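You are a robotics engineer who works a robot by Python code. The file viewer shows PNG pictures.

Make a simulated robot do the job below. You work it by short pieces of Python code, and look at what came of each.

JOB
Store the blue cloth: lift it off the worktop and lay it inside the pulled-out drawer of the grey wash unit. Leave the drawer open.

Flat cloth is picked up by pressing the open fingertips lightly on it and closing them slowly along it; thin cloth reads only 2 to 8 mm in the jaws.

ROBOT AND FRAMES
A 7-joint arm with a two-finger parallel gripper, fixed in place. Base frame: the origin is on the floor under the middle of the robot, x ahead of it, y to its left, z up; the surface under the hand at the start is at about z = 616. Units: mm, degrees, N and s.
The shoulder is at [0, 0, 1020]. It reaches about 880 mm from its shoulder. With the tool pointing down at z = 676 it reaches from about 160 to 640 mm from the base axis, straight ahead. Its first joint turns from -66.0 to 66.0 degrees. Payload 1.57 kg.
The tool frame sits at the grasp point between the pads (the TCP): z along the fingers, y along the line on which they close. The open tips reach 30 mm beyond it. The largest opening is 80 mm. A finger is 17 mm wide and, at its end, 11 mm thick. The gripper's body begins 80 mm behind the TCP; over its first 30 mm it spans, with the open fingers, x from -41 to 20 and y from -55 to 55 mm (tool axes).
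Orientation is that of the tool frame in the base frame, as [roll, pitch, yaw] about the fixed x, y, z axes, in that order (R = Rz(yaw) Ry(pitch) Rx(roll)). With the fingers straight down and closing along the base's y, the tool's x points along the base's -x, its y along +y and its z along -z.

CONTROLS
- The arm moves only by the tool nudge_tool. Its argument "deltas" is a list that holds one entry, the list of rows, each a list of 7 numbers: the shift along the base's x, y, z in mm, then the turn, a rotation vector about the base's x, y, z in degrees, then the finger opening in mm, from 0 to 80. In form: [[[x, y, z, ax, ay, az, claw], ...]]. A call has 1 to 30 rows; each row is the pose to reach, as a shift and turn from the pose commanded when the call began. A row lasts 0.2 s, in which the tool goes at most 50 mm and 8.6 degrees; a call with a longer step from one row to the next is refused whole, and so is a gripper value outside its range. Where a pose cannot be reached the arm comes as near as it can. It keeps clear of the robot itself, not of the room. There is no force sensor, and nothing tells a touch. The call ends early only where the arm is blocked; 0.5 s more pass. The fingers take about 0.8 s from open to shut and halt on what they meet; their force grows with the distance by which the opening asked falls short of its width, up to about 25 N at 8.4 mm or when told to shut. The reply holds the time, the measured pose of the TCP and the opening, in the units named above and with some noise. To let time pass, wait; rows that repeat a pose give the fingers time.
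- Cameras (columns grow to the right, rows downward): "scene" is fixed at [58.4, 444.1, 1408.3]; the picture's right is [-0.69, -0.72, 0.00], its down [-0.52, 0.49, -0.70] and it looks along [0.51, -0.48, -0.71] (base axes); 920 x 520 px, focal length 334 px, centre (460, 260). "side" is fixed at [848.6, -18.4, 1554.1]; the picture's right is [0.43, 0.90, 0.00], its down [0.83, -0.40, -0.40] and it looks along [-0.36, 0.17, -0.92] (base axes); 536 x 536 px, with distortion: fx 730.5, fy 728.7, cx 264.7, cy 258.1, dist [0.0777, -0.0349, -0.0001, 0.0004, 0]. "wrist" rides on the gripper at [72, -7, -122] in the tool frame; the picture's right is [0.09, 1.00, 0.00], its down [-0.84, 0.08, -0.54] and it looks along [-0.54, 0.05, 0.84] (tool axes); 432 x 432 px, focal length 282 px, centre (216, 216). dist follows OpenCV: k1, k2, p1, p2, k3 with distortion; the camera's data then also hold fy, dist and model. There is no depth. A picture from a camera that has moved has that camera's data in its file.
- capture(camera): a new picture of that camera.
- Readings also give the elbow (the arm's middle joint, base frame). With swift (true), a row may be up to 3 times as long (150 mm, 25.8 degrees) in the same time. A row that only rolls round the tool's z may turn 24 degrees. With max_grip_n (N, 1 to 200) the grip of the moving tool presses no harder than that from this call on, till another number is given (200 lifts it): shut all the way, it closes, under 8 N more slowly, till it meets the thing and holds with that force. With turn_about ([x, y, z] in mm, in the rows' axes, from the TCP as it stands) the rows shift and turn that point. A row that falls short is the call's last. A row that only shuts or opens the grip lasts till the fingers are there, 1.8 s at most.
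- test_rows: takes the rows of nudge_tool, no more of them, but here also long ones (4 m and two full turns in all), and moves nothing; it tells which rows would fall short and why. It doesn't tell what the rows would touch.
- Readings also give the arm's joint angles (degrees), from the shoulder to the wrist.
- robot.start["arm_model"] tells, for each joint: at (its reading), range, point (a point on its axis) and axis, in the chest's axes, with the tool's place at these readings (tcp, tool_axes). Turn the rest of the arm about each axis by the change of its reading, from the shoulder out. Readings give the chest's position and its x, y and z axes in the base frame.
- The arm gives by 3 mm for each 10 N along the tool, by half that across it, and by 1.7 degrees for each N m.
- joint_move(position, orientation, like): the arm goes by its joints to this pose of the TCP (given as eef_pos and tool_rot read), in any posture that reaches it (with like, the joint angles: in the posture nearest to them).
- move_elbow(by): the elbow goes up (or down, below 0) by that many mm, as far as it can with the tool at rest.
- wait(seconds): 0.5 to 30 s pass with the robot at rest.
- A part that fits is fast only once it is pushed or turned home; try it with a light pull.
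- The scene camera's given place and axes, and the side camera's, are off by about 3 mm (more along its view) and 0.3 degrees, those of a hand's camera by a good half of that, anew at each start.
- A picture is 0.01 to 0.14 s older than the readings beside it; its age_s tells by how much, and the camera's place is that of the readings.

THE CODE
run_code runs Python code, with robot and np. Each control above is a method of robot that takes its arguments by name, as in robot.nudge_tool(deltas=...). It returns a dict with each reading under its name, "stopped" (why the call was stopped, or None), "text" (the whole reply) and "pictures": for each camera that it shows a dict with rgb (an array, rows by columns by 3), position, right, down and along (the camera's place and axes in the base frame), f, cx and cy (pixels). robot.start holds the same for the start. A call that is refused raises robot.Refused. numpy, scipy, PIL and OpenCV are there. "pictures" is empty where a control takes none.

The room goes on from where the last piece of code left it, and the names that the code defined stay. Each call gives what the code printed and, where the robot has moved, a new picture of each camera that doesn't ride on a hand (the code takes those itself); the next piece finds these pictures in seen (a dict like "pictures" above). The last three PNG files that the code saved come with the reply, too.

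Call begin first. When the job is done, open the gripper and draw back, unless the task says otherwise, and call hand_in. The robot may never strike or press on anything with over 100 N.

Request:
begin()

```text
The code runs in /workdir/runs/start0.
t: 0.0
eef_pos: [372.2, 164.0, 900.9]
tool_rot: [180.0, -0.1, -180.0]
grip_width: 80.0
joint angles: [-23.7, 16.5, 23.6, 98.5, 0.0, 41.5, 23.7]
elbow: [178.1, 77.1, 1321.2]
chest position: [-0.2, -0.1, 1019.8]
chest axes: [[1.0, 0.0004, 0.0], [-0.0004, 1.0, 0.0], [0.0, 0.0, 1.0]]
at 0 s; pictures: scene, side
```

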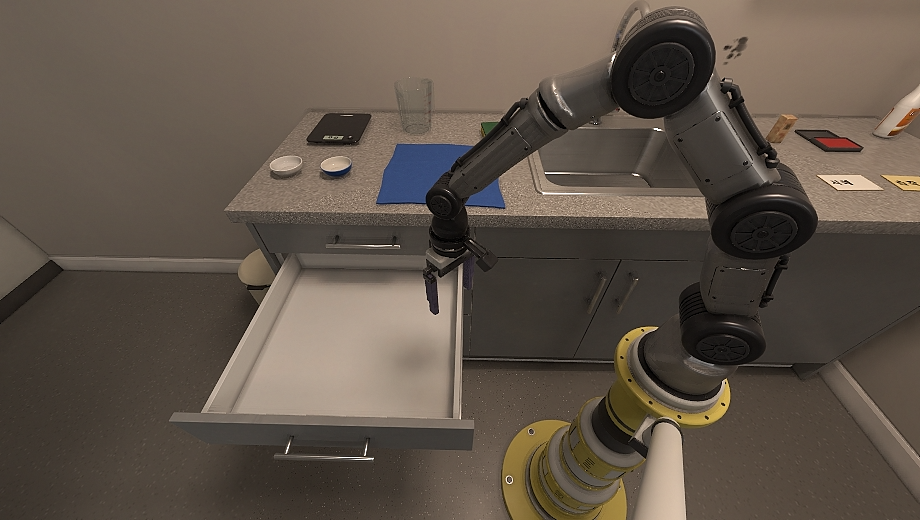

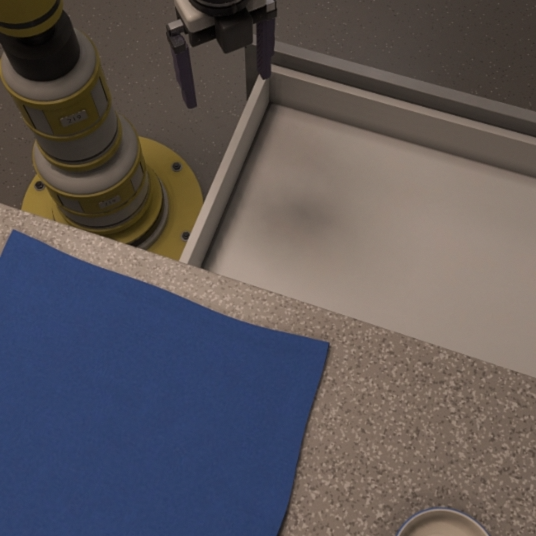

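```python
from PIL import Image
import cv2
print(robot.start.keys())
print(robot.start['arm_model'])
for k,p in robot.start['pictures'].items():
    print(k,{a:b for a,b in p.items() if a!='rgb'})
r=robot.capture(camera='wrist')
print(r['text'])
p=r['pictures']['wrist']
print({a:b for a,b in p.items() if a!='rgb'})
Image.fromarray(p['rgb']).resize((864,864),Image.LANCZOS).save('w.png')
S=robot.start['pictures']['scene']; D=robot.start['pictures']['side']
Image.fromarray(S['rgb'][60:480,150:600]).resize((1350,1260),Image.LANCZOS).save('s.png')
```

```text
dict_keys(['stopped', 'text', 't', 'eef_pos', 'tool_rot', 'grip_width', 'joint angles', 'elbow', 'chest position', 'chest axes', 'pictures', 'arm_model'])
{'at': [-23.75, 16.49, 23.55, 98.5, 0.0, 41.46, 23.73], 'range': [[-64.0, 64.0], [-84.0, 118.0], [-26.0, 95.0], [2.0, 147.0], [-164.0, 164.0], [-115.0, 115.0], [-172.0, 172.0]], 'point': [[0.0, 0.0, -118.0], [0.0, 0.0, 0.0], [48.0, 21.1, 177.2], [176.9, 77.8, 300.2], [252.9, 111.3, 249.6], [372.6, 163.9, 101.6], [372.6, 163.9, 35.6]], 'axis': [[0.0, 0.0, -1.0], [-0.4027, 0.9153, 0.0], [-0.4027, 0.9153, 0.0], [-0.4027, 0.9153, 0.0], [0.606, 0.2666, -0.7495], [-0.4027, 0.9153, 0.0], [0.0, 0.0, -1.0]], 'slides': [False, False, False, False, False, False, False], 'tcp': [372.6, 163.9, -119.4], 'tool_axes': [[-1.0, -0.0004, 0.0], [-0.0004, 1.0, 0.0], [0.0, 0.0, -1.0]]}
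scene {'position': array([  58.4,  444.1, 1408.3]), 'right': array([-0.6905, -0.7234,  0.    ]), 'down': array([-0.5159,  0.4924, -0.701 ]), 'along': array([ 0.5071, -0.484 , -0.7132]), 'f': 333.6, 'cx': 460.0, 'cy': 260.0, 'age_s': 0.11}
wrist {'position': array([ 301. ,  156.8, 1023.7]), 'right': array([-9.270e-02,  9.957e-01,  5.000e-04]), 'down': array([0.8371, 0.0777, 0.5415]), 'along': array([ 0.5392,  0.0505, -0.8407]), 'f': 281.7, 'cx': 216.0, 'cy': 216.0, 'age_s': 0.119}
side {'position': array([ 848.6,  -18.4, 1554.1]), 'right': array([0.4333, 0.9013, 0.    ]), 'down': array([ 0.8268, -0.3975, -0.398 ]), 'along': array([-0.3587,  0.1725, -0.9174]), 'f': 730.5, 'cx': 264.7, 'cy': 258.1, 'fy': 728.7, 'dist': array([ 0.0777, -0.0349, -0.0001,  0.0004,  0.    ]), 'model': 'radial', 'age_s': 0.139}
taken
{'position': array([ 301. ,  156.8, 1023.7]), 'right': array([-9.270e-02,  9.957e-01,  5.000e-04]), 'down': array([0.8371, 0.0777, 0.5415]), 'along': array([ 0.5392,  0.0505, -0.8407]), 'f': 281.7, 'cx': 216.0, 'cy': 216.0, 'age_s': 0.119}
at 0 s; pictures: w.png, s.png
```

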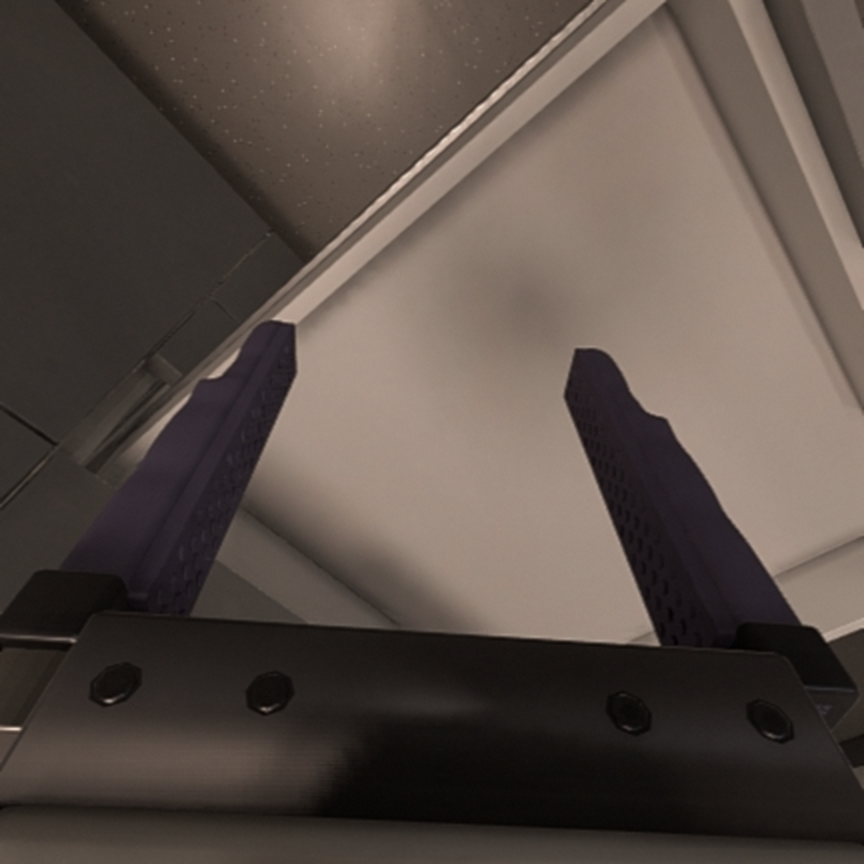

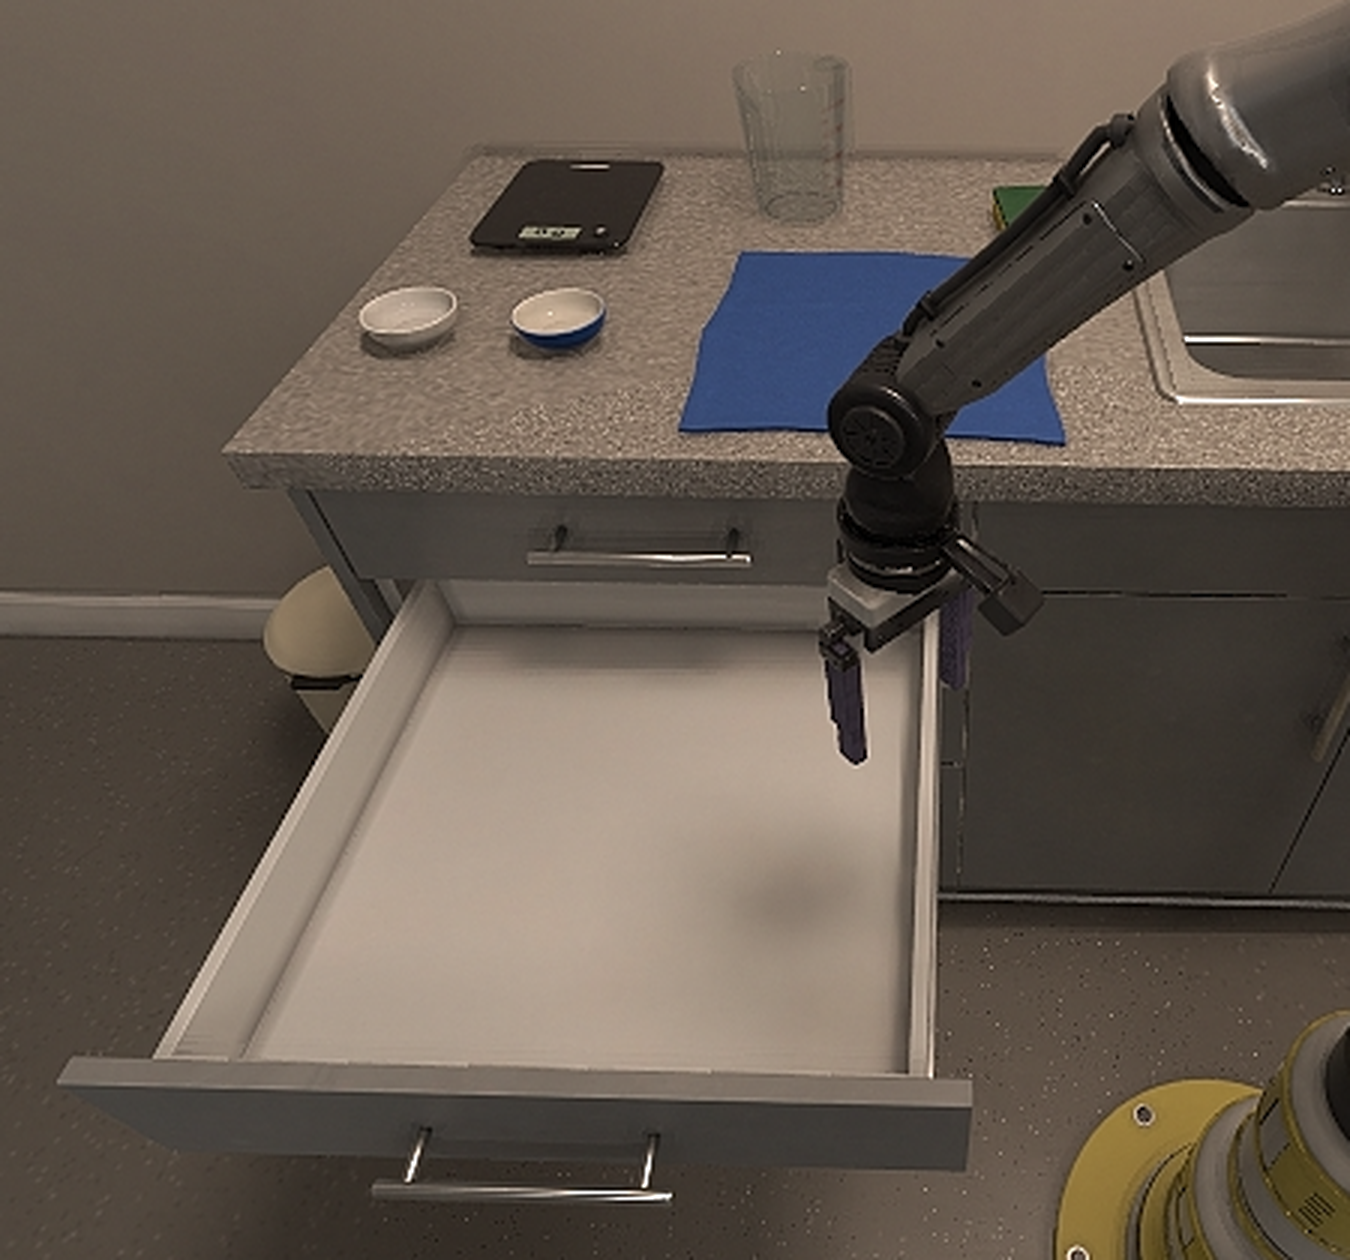

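```python
def ray(P,u,v):
    if 'dist' in P:
        K=np.array([[P['f'],0,P['cx']],[0,P['fy'],P['cy']],[0,0,1]])
        x,y=cv2.undistortPoints(np.array([[[u,v]]],float),K,np.array(P['dist']))[0,0]
    else:
        x,y=(u-P['cx'])/P['f'],(v-P['cy'])/P['f']
    d=P['along']+x*P['right']+y*P['down']
    return np.array(P['position'],float),d/np.linalg.norm(d)
def onz(P,u,v,z):
    o,d=ray(P,u,v); return o+d*(z-o[2])/d[2]
def tri(*obs):
    A=np.zeros((3,3));b=np.zeros(3);rs=[]
    for P,u,v in obs:
        o,d=ray(P,u,v);M=np.eye(3)-np.outer(d,d);A+=M;b+=M@o;rs.append((o,M))
    x=np.linalg.solve(A,b)
    return x.round(1),[round(np.linalg.norm(M@(x-o)),1) for o,M in rs]
def proj(P,X):
    d=np.array(X,float)-P['position'];x,y,z=d@P['right'],d@P['down'],d@P['along']
    x/=z;y/=z
    if 'dist' in P:
        k=P['dist'];r2=x*x+y*y;s=1+k[0]*r2+k[1]*r2*r2
        return P['cx']+P['f']*x*s,P['cy']+P['fy']*y*s
    return P['cx']+P['f']*x,P['cy']+P['f']*y
def sc(u,v): return (150+(u+.5)/3-.5,60+(v+.5)/3-.5)
print('cloth near-left',tri((S,*sc(680,431)),(D,329,343)))
print('cloth near-right',tri((S,*sc(1066,444)),(D,14,230)))
print('drawer inner top front right',tri((S,*sc(912,1076)),(D,270,68)))
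Image.fromarray(D['rgb']).resize((1072,1072),Image.LANCZOS).save('d.png')
```

```text
cloth near-left (array([699.6, 119.9, 911.5]), [np.float64(1.5), np.float64(1.5)])
cloth near-right (array([ 466.4, -101.8,  910.5]), [np.float64(1.9), np.float64(1.9)])
drawer inner top front right (array([246.1, 281.2, 692.8]), [np.float64(1.3), np.float64(1.3)])
at 0 s; pictures: d.png
```

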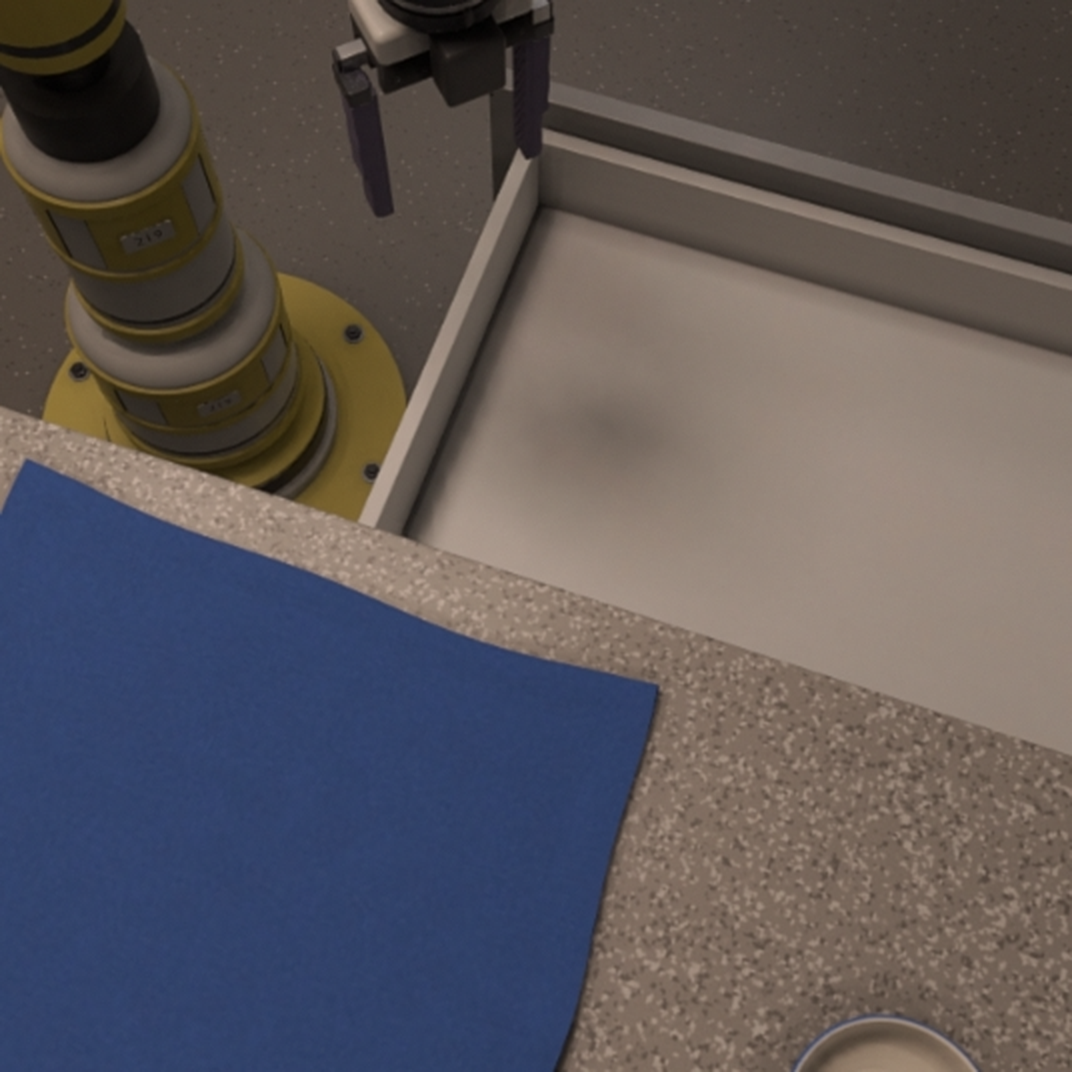

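```python
np.set_printoptions(precision=1,suppress=True)
Z=910
for n,uv in dict(NL=(680,431),NR=(1066,444),FL=(741,253),Fmid=(980,258),wtL=(224,452),wtR=(1340,470),glass=(800,212),bowl=(560,335),sinkc=(1175,402),sponge=(997,215)).items():
    print(n,onz(S,*sc(*uv),Z))
print('wt edge side',onz(D,0,203,Z),onz(D,535,377,Z))
for n,uv in dict(FR=(912,1076),FLi=(170,1056),BL=(437,583),BR=(925,620)).items():
    print('drawer top',n,onz(S,*sc(*uv),693))
for n,uv in dict(BL=(455,626),Lf=(243,1056),Rf=(897,1070),Br=(820,630)).items():
    print('drawer floor',n,onz(S,*sc(*uv),616))
print(onz(D,270,103,616))
print('front panel',onz(S,*sc(58,1082),715),onz(S,*sc(972,1105),715))
```

```text
NL [702.5 120.2 910. ]
NR [ 467.2 -100.1  910. ]
FL [ 926.2 -105.6  910. ]
Fmid [ 743.4 -281.   910. ]
wtL [935.5 406.2 910. ]
wtR [ 292.9 -232.7  910. ]
glass [ 960.6 -212.5  910. ]
bowl [909.8 116.2 910. ]
sinkc [ 441.7 -214.4  910. ]
sponge [ 801.7 -367.9  910. ]
wt edge side [ 430.5 -106.4  910. ] [804.7 269.  910. ]
drawer top FR [246.7 282.3 693. ]
drawer top FLi [611.3 645.1 693. ]
drawer top BL [933.6 305.5 693. ]
drawer top BR [552.1 -19.  693. ]
drawer floor BL [950.4 305.7 616. ]
drawer floor Lf [632.1 626.2 616. ]
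drawer floor Rf [278.1 270.2 616. ]
drawer floor Br [672.7  23.4 616. ]
[250.7 278.1 616. ]
front panel [627.2 697.4 715. ] [200.8 271.4 715. ]
at 0 s; pictures: none, as the robot has not moved
```

```python
from scipy.spatial.transform import Rotation as Ro
U=np.array([0.709,0.705,0]);U/=np.linalg.norm(U);V=np.array([U[1],-U[0],0]);EZ=np.array([0,0,1.])
def W(u,v,z): return u*U+v*V+z*EZ
def uvz(p): return np.array([np.dot(p,U),np.dot(p,V),p[2]])
R0=Ro.from_euler('xyz',[180,0,180],degrees=True)
def Rz(a): return Ro.from_rotvec([0,0,a],degrees=True)
cmd={'p':np.array([372.4,164.0,900.7]),'R':R0,'g':80.}
def mkrows(way,step=25,astep=5):
    rows=[];p,R,g=cmd['p'],cmd['R'],cmd['g']
    for (p2,R2,g2) in way:
        p2=np.array(p2,float);R2=R if R2 is None else R2;g2=g if g2 is None else g2
        dr=(R2*R.inv()).as_rotvec(degrees=True)
        n=max(1,int(np.ceil(max(np.linalg.norm(p2-p)/step,np.linalg.norm(dr)/astep))))
        for i in range(1,n+1):
            t=i/n
            rows.append((p+(p2-p)*t,Ro.from_rotvec(dr*t,degrees=True)*R,g+(g2-g)*t))
        p,R,g=p2,R2,g2
    return rows
def rel(rows): return [[float(x) for x in (*(p-cmd['p']),*(R*cmd['R'].inv()).as_rotvec(degrees=True),g)] for p,R,g in rows]
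def show(r): print('t',r['t'],'pos',r['eef_pos'],'uvz',uvz(np.array(r['eef_pos'])),'rot',r['tool_rot'],'g',r['grip_width'],'stop',r['stopped'],'\n  q',r['joint angles'],'err',np.array(r['eef_pos'])-cmd['p'])
def run(rows,**kw):
    for i in range(0,len(rows),30):
        ch=rows[i:i+30]
        r=robot.nudge_tool(deltas=[rel(ch)],**kw)
        cmd['p'],cmd['R'],cmd['g']=ch[-1]
        show(r)
        if r['stopped']:
            print(r['text']);break
    return r
def go(way,step=25,astep=5,**kw): return run(mkrows(way,step,astep),**kw)
def test(way):
    print(robot.test_rows(deltas=[rel(mkrows(way,1e4,1e4))])['text'])
def cap(c,name=None,s=2):
    P=robot.capture(camera=c)['pictures'][c]
    if name:
        h,w=P['rgb'].shape[:2];Image.fromarray(P['rgb']).resize((int(w*s),int(h*s)),Image.LANCZOS).save(name)
    return P
Rg=Rz(45)*R0
test([(W(379,146,1030),None,None),(W(421,400,1040),Rg,None),(W(421,465,1000),Rg,None),(W(421,465,935),Rg,None),(W(421,480,935),Rg,None)])
```

```text
every row is in reach
at 0 s; pictures: scene, side
```

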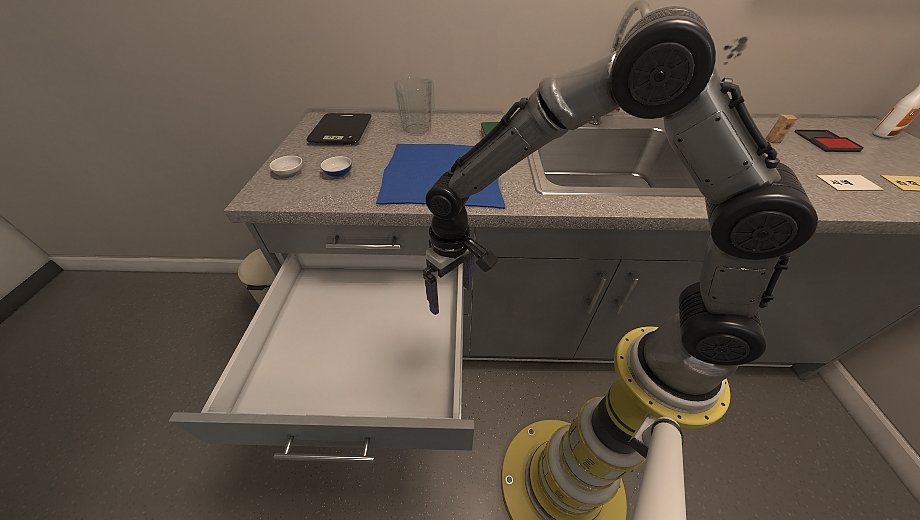

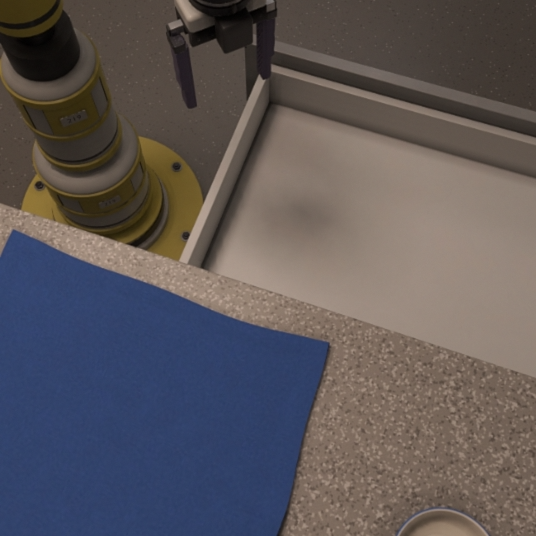

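```python
go([(W(379,146,1040),None,None),(W(421,380,1040),Rg,None)])
robot.wait(seconds=0.5)
W1=cap('wrist','w1.png')
go([(W(421,465,985),Rg,None)])
robot.wait(seconds=0.5)
W2=cap('wrist','w2.png')
```

```text
t 3.7 pos [567.5, 26.1, 1038.9] uvz [ 420.8  381.6 1038.9] rot [179.9, 0.0, -134.9] g 80.0 stop None 
  q [-2.7, 42.7, 2.2, 51.8, 0.1, 83.3, -42.4] err [ 1.  -1.3 -1.1]
t 5.7 pos [627.5, -32.3, 984.5] uvz [422.2 465.4 984.5] rot [179.9, 0.1, -134.9] g 80.0 stop None 
  q [3.0, 63.1, -3.7, 29.7, 0.1, 90.9, -48.1] err [ 1.1  0.6 -0.5]
at 6 s; pictures: scene, side, w1.png, w2.png
```

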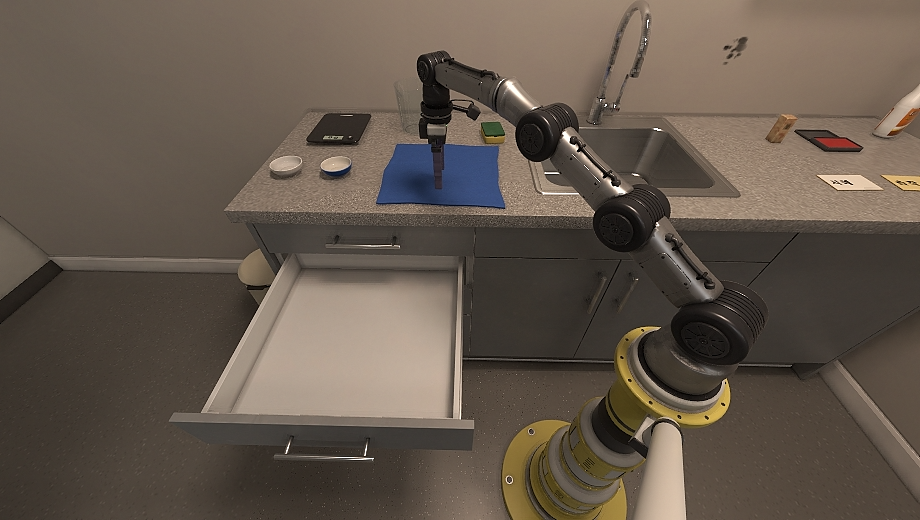

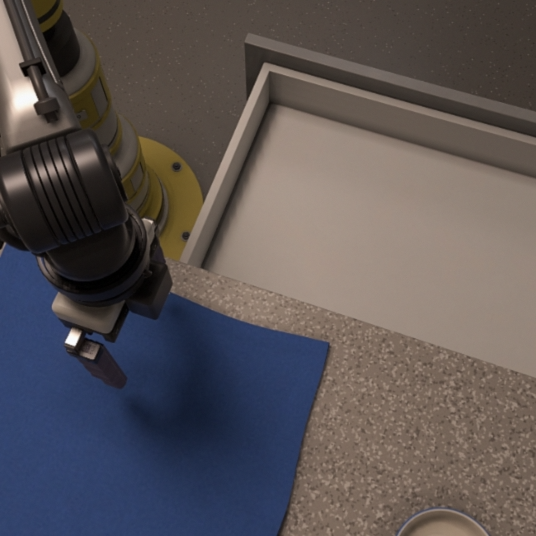

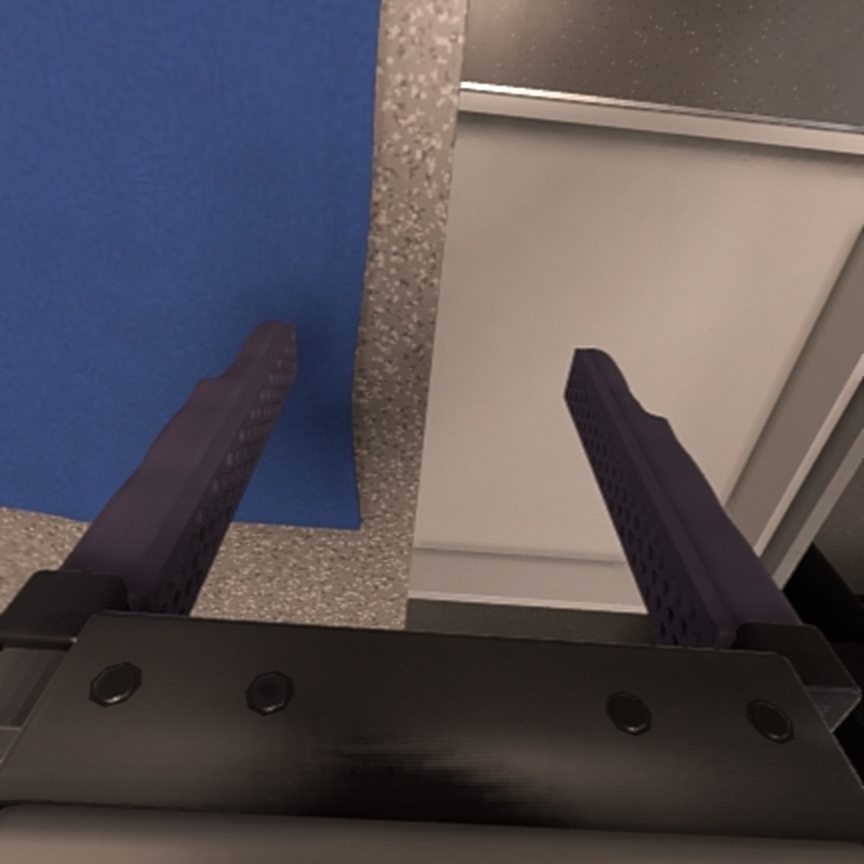

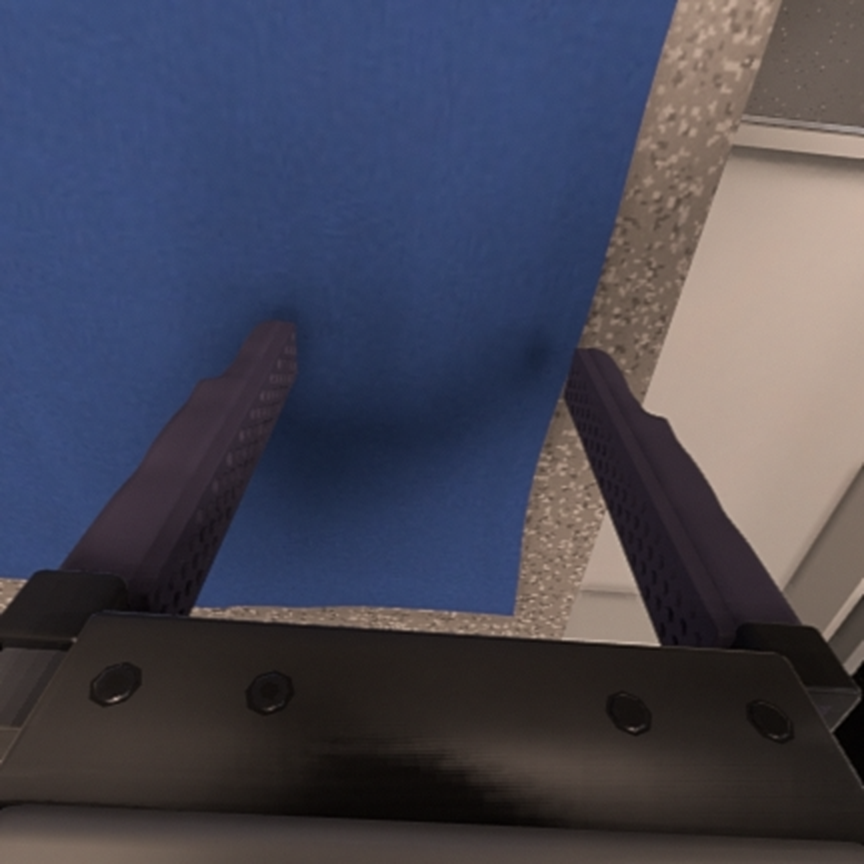

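```python
h=lambda u,v:((u+.5)/2-.5,(v+.5)/2-.5)
print(tri((W1,*h(360,529)),(W2,*h(514,615))))
print(tri((W1,*h(360,529)),(W2,*h(514,615)),(D,329,343),(S,*sc(680,431))))
print(tri((W2,*h(514,615)),(D,329,343)))
for uv in [(676,0),(625,190),(585,335),(540,460)]:
    print(uvz(onz(W2,*h(*uv),910)))
for uv in [(780,0),(650,390),(565,638)]:
    print('edge',uvz(onz(W2,*h(*uv),908)))
for uv in [(467,0),(405,625)]:
    print('edge',uvz(onz(W1,*h(*uv),908)))
S2=seen['scene']
for uv in [(499,146),(397,144),(377,204),(505,208)]:
    print(uvz(onz(S2,*uv,910)))
```

```text
(array([698.9, 118.6, 915.3]), [np.float64(0.5), np.float64(0.5)])
(array([699.9, 120.1, 912.7]), [np.float64(1.1), np.float64(0.6), np.float64(1.9), np.float64(1.6)])
(array([699.2, 118.4, 914.5]), [np.float64(0.6), np.float64(0.6)])
[326.5 407.  910. ]
[375.9 407.3 910. ]
[426.8 408.  910. ]
[485.  413.2 910. ]
edge [323.4 377.2 908. ]
edge [448.2 375.7 908. ]
edge [603.4 375.  908. ]
edge [327.9 377.8 908. ]
edge [672.6 376.3 908. ]
[257.2 723.  910. ]
[580.9 728.1 910. ]
[580.4 407.5 910. ]
[260.6 399.1 910. ]
at 6 s; pictures: none, as the robot has not moved
```

```python
go([(W(421,469,952),Rg,None)],step=12)
def meas(n=4):
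    a=[robot.wait(seconds=0.5) for i in range(n)]
    return np.mean([x['eef_pos'] for x in a],0),np.mean([x['tool_rot'][1] for x in a])
m,_=meas();base=m[2]-cmd['p'][2];print(base)
for z in [948,946,944,942.5,941,939.5,938]:
    go([(W(421,469,z),Rg,None)])
    m,pi=meas(3);e=m[2]-z
    print('  z',z,'meas',m,'e',round(e-base,2))
    if e-base>1.0: break
W3=cap('wrist','w1.png')
```

```text
t 7.1 pos [630.8, -37.1, 951.1] uvz [421.1 471.1 951.1] rot [179.9, 0.0, -134.9] g 80.0 stop None 
  q [3.4, 62.2, -0.7, 33.5, 0.1, 84.9, -48.4] err [ 1.6 -1.4 -0.9]
-0.6000000000000227
t 9.8 pos [629.6, -36.5, 948.4] uvz [420.7 469.8 948.4] rot [-180.0, 0.1, -134.9] g 80.0 stop None 
  q [3.3, 61.8, -0.2, 34.2, 0.1, 84.1, -48.4] err [ 0.4 -0.8  0.4]
  z 948 meas [629.5 -36.7 948.5] e 1.1
at 11 s; pictures: scene, side, w1.png
```

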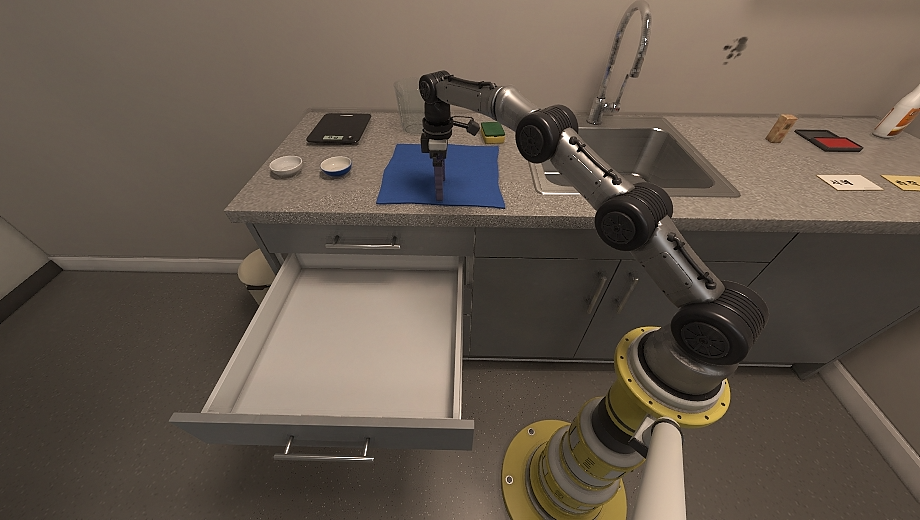

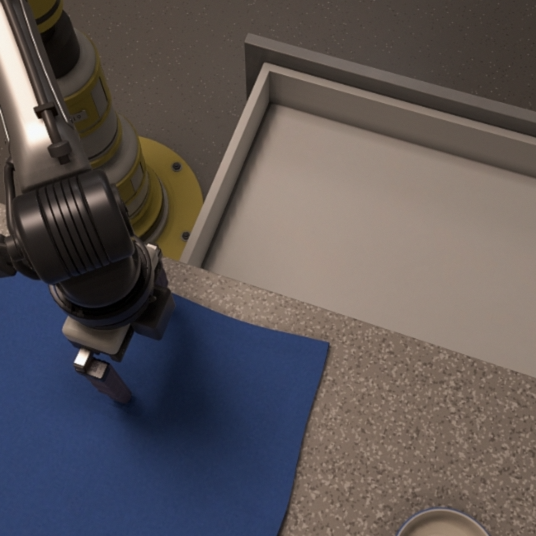

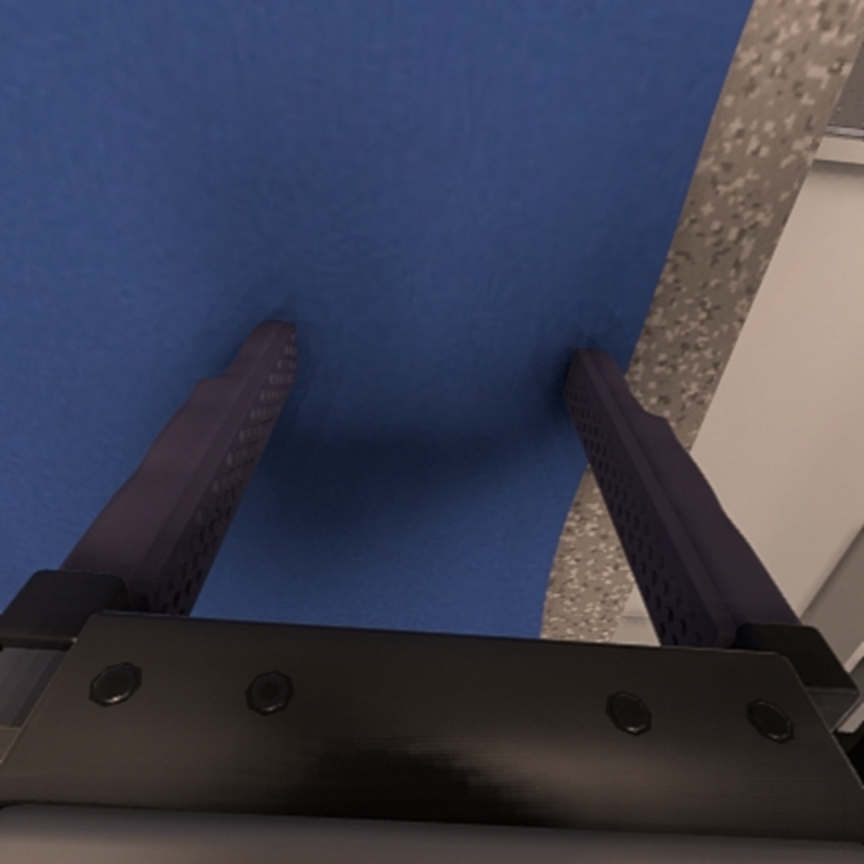

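```python
for z in [946,944,942.5,941,939.5,938,936.5]:
    go([(W(421,469,z),Rg,None)])
    m,pi=meas(2);e=m[2]-z
    print('  z',z,'meas',m,'e',round(e,2))
    if e>1.8: break
W3=cap('wrist','w1.png')
```

```text
t 11.7 pos [628.3, -35.6, 945.2] uvz [420.4 468.3 945.2] rot [179.9, 0.0, -134.9] g 80.0 stop None 
  q [3.3, 61.4, 0.1, 34.9, 0.1, 83.5, -48.3] err [-0.9  0.1 -0.8]
  z 946 meas [628.5 -35.5 945.4] e -0.6
t 13.2 pos [629.3, -34.8, 944.5] uvz [421.7 468.4 944.5] rot [-180.0, 0.1, -134.9] g 80.0 stop None 
  q [3.3, 61.3, 0.3, 35.1, 0.1, 83.2, -48.3] err [0.1 0.9 0.5]
  z 944 meas [629.2 -34.8 944.4] e 0.4
t 14.5 pos [629.4, -35.5, 944.4] uvz [421.3 469.  944.4] rot [-180.0, 0.1, -134.9] g 80.0 stop None 
  q [3.3, 61.3, 0.4, 35.3, 0.1, 83.0, -48.4] err [0.2 0.2 1.9]
  z 942.5 meas [629.2 -35.3 944.4] e 1.9
at 15 s; pictures: scene, side, w1.png
```

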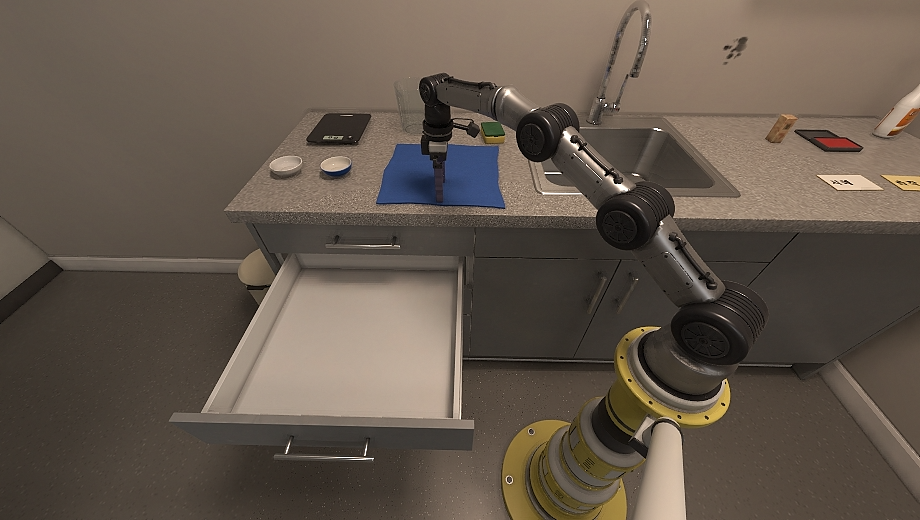

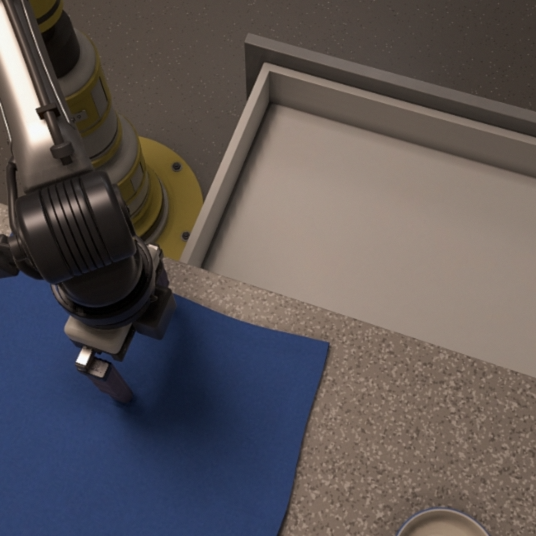

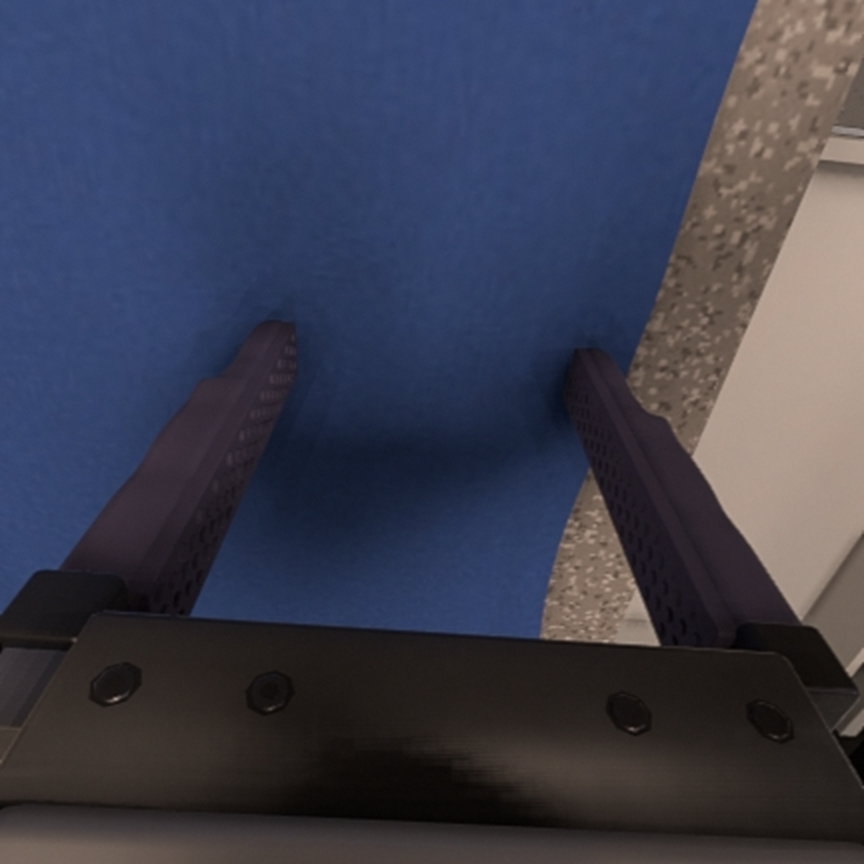

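```python
p=cmd['p'].copy()
rows=[(p,Rg,float(g)) for g in np.linspace(76,0,20)]+[(p,Rg,0.)]*3
run(rows)
W3=cap('wrist','w1.png')
```

```text
t 22.6 pos [628.3, -35.5, 945.6] uvz [420.5 468.2 945.6] rot [-179.7, 0.1, -135.0] g 5.3 stop None 
  q [3.1, 60.7, 0.6, 35.8, -0.2, 82.5, -48.2] err [-0.9  0.2  3.1]
at 23 s; pictures: scene, side, w1.png
```

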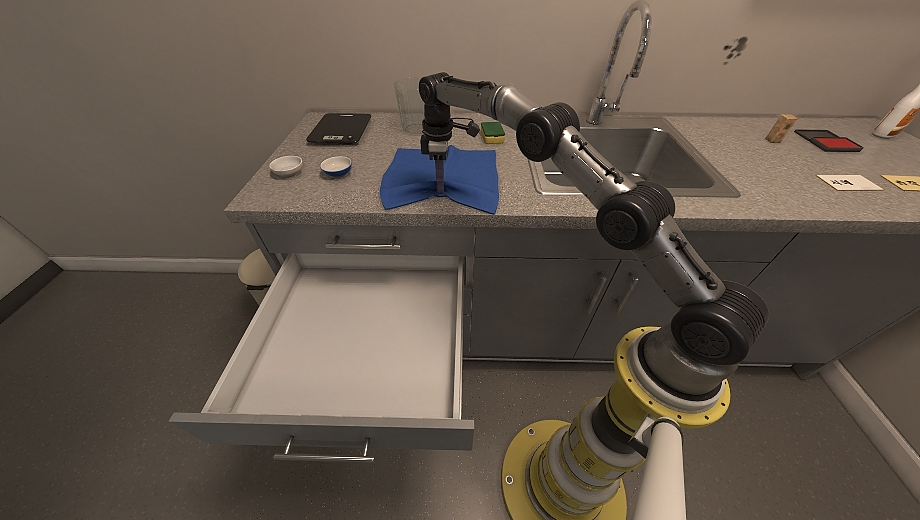

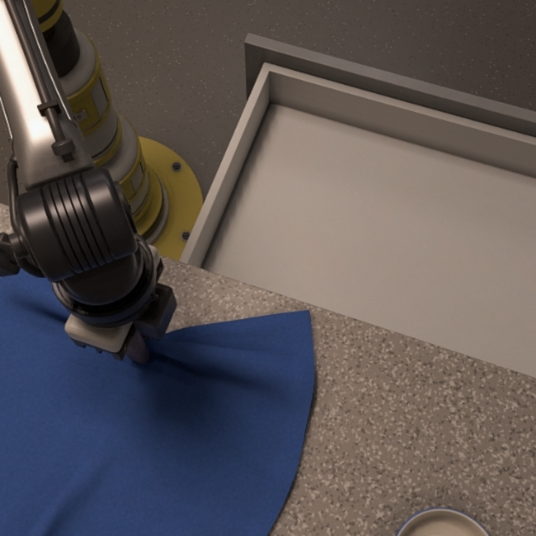

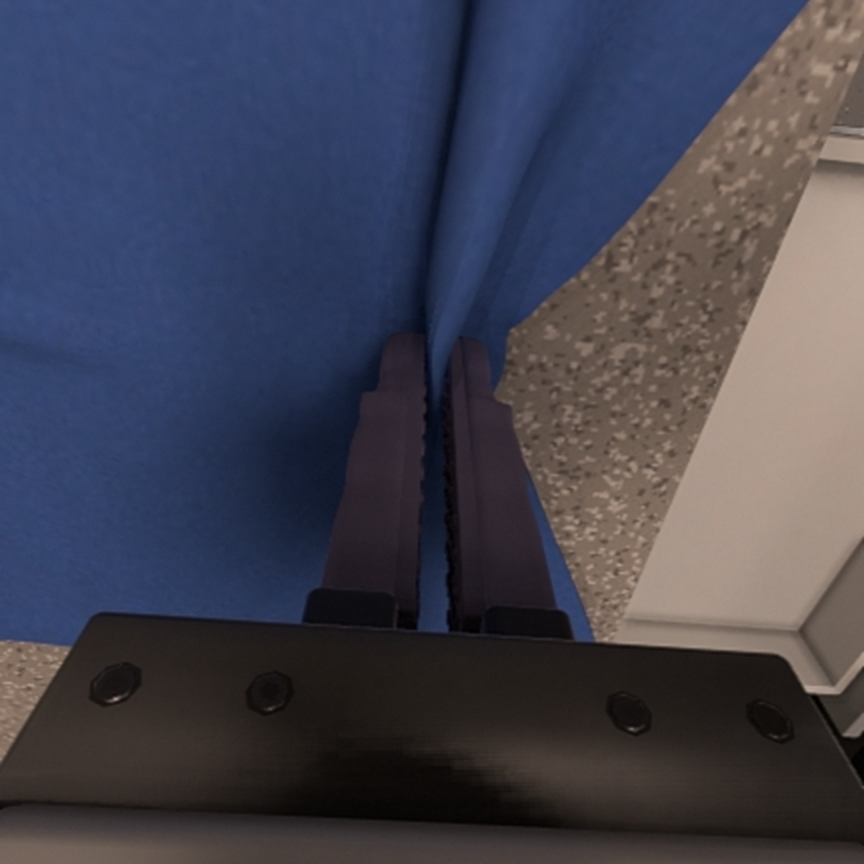

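```python
def tilt(a,R=Rg): return Ro.from_rotvec(-U*a,degrees=True)*R
go([(W(421,469,1030),tilt(8),None)],step=12)
test([(W(421,465,1130),tilt(25),None),(W(421,455,1200),tilt(40),None),(W(421,440,1250),tilt(48),None),(W(470,250,1250),tilt(45),None),(W(590,250,1020),tilt(35),None),(W(590,270,920),tilt(30),None),(W(590,60,680),tilt(10),None)])
```

```text
t 24.6 pos [630.4, -35.2, 1032.2] uvz [ 422.2  469.5 1032.2] rot [-172.1, 0.0, -135.0] g 5.0 stop None 
  q [1.4, 56.7, -2.9, 33.3, -5.4, 87.3, -46.4] err [1.2 0.5 2.2]
every row is in reach
at 25 s; pictures: scene, side
```

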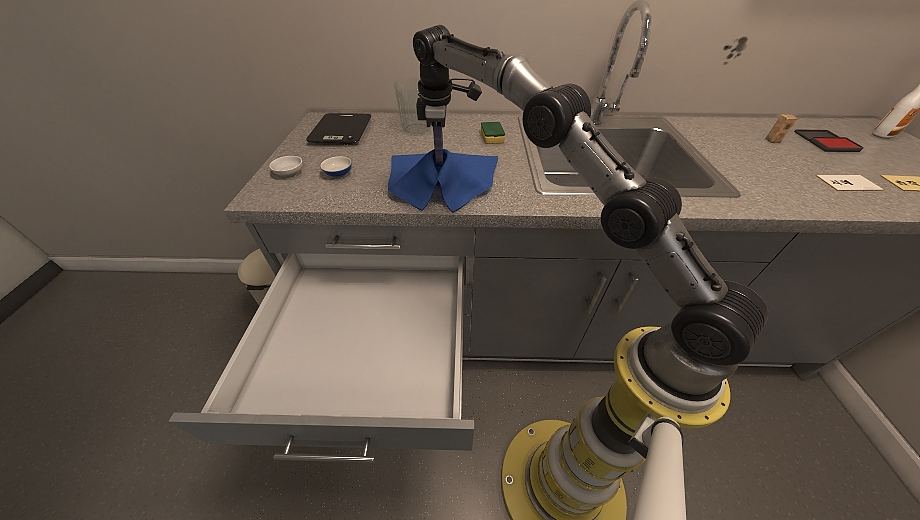

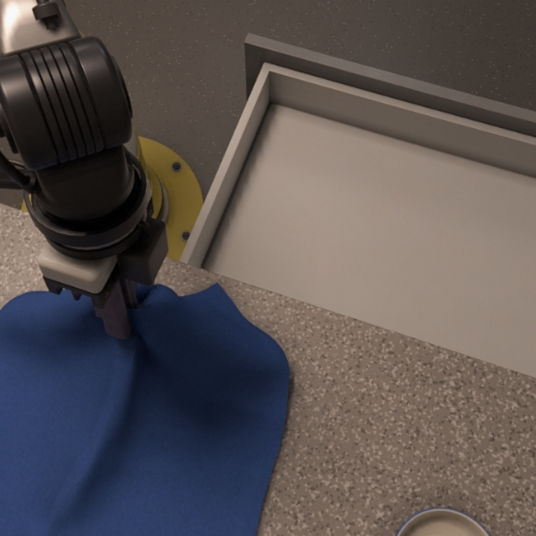

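```python
go([(W(421,465,1130),tilt(25),None),(W(421,455,1200),tilt(40),None),(W(421,440,1250),tilt(48),None)],step=14,astep=3)
robot.wait(seconds=1)
P=cap('scene');Image.fromarray(P['rgb'][0:330,250:650]).resize((1200,990),Image.LANCZOS).save('s.png')
```

```text
t 29.0 pos [609.6, -13.4, 1249.5] uvz [ 422.8  439.3 1249.5] rot [-132.0, 0.0, -134.9] g 4.9 stop None 
  q [-11.6, 33.4, -1.6, 47.7, -40.2, 73.8, -31.3] err [ 0.8  1.8 -0.5]
at 31 s; pictures: scene, side, s.png
```

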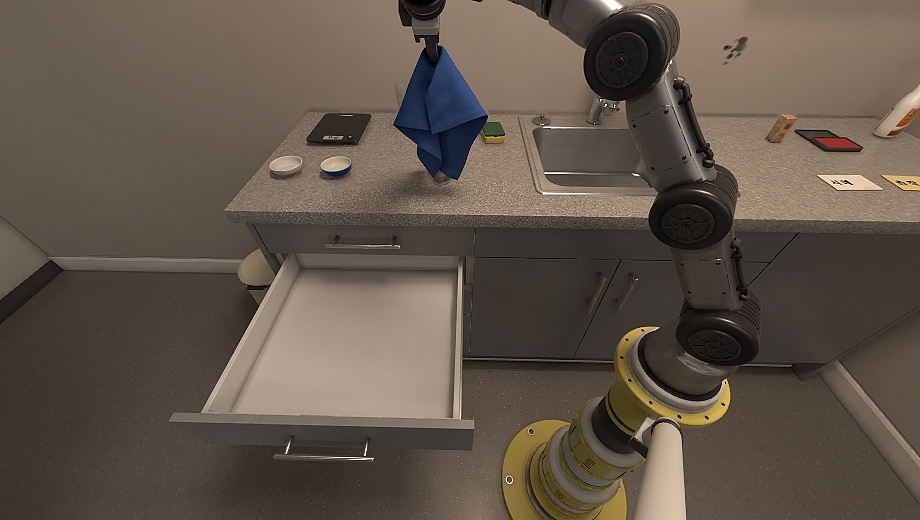

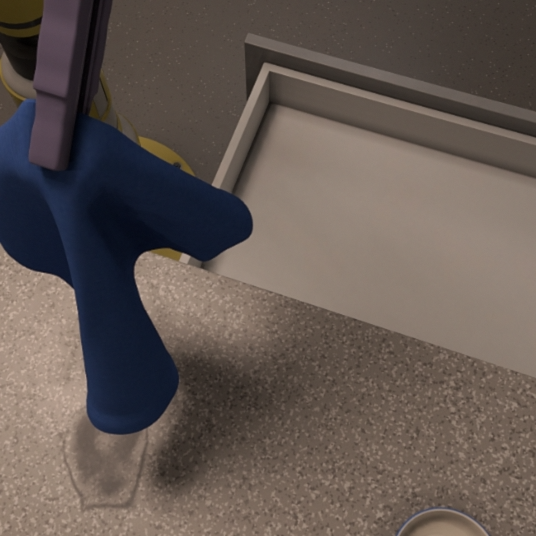

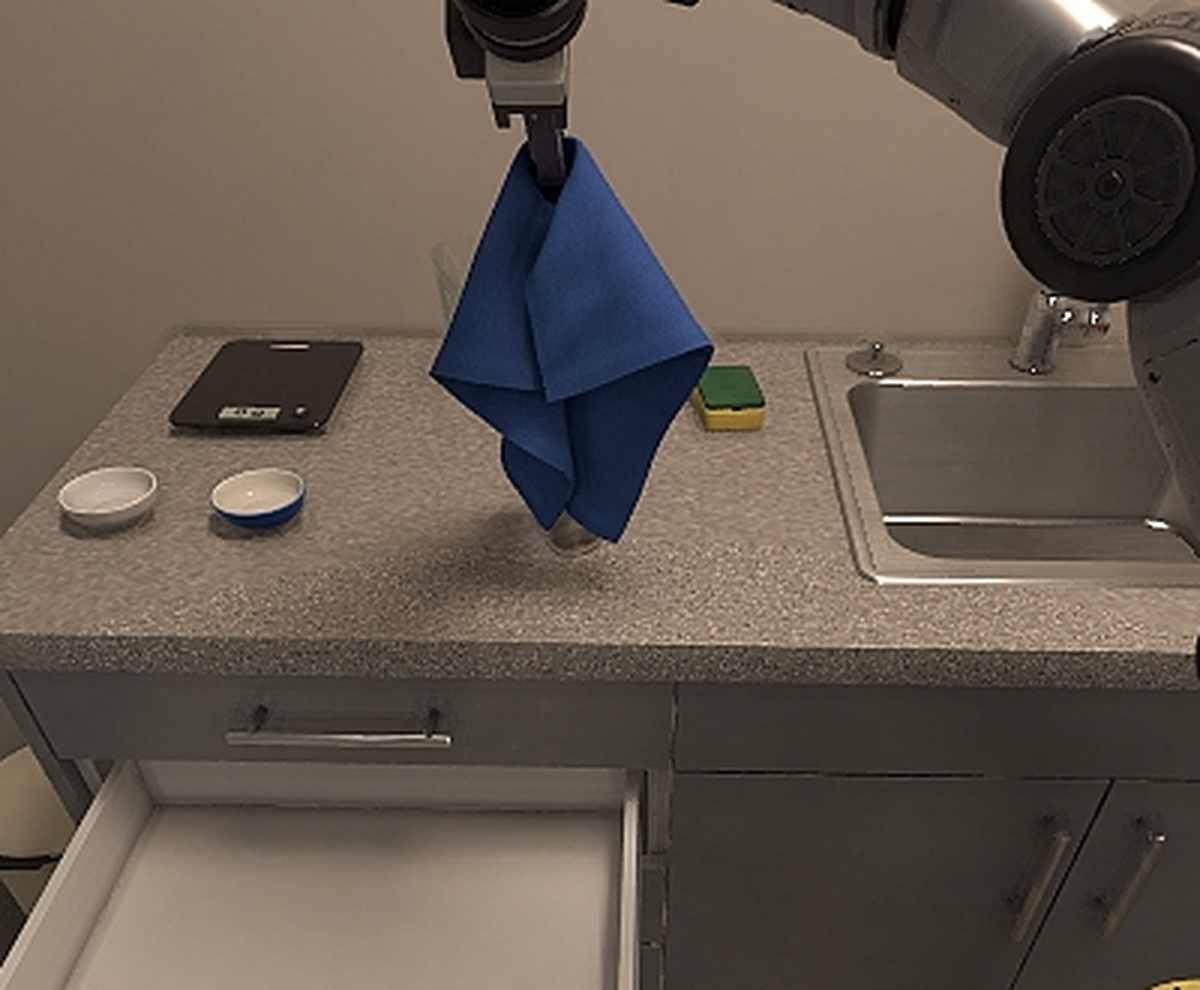

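```python
way=[(W(470,270,1250),tilt(42),None),(W(540,200,1180),tilt(35),None),(W(600,200,1040),tilt(28),None)]
test(way)
go(way,step=16,astep=3)
robot.wait(seconds=1)
P=cap('scene');Image.fromarray(P['rgb'][60:480,150:600]).resize((1125,1050),Image.LANCZOS).save('s.png')
```

```text
every row is in reach
t 37.6 pos [567.4, 280.2, 1040.6] uvz [ 599.9  201.4 1040.6] rot [-152.0, -0.2, -134.9] g 4.9 stop None 
  q [-35.6, 53.6, 1.7, 35.5, -27.7, 85.0, -8.0] err [ 0.9 -1.   0.6]
at 40 s; pictures: scene, side, s.png
```

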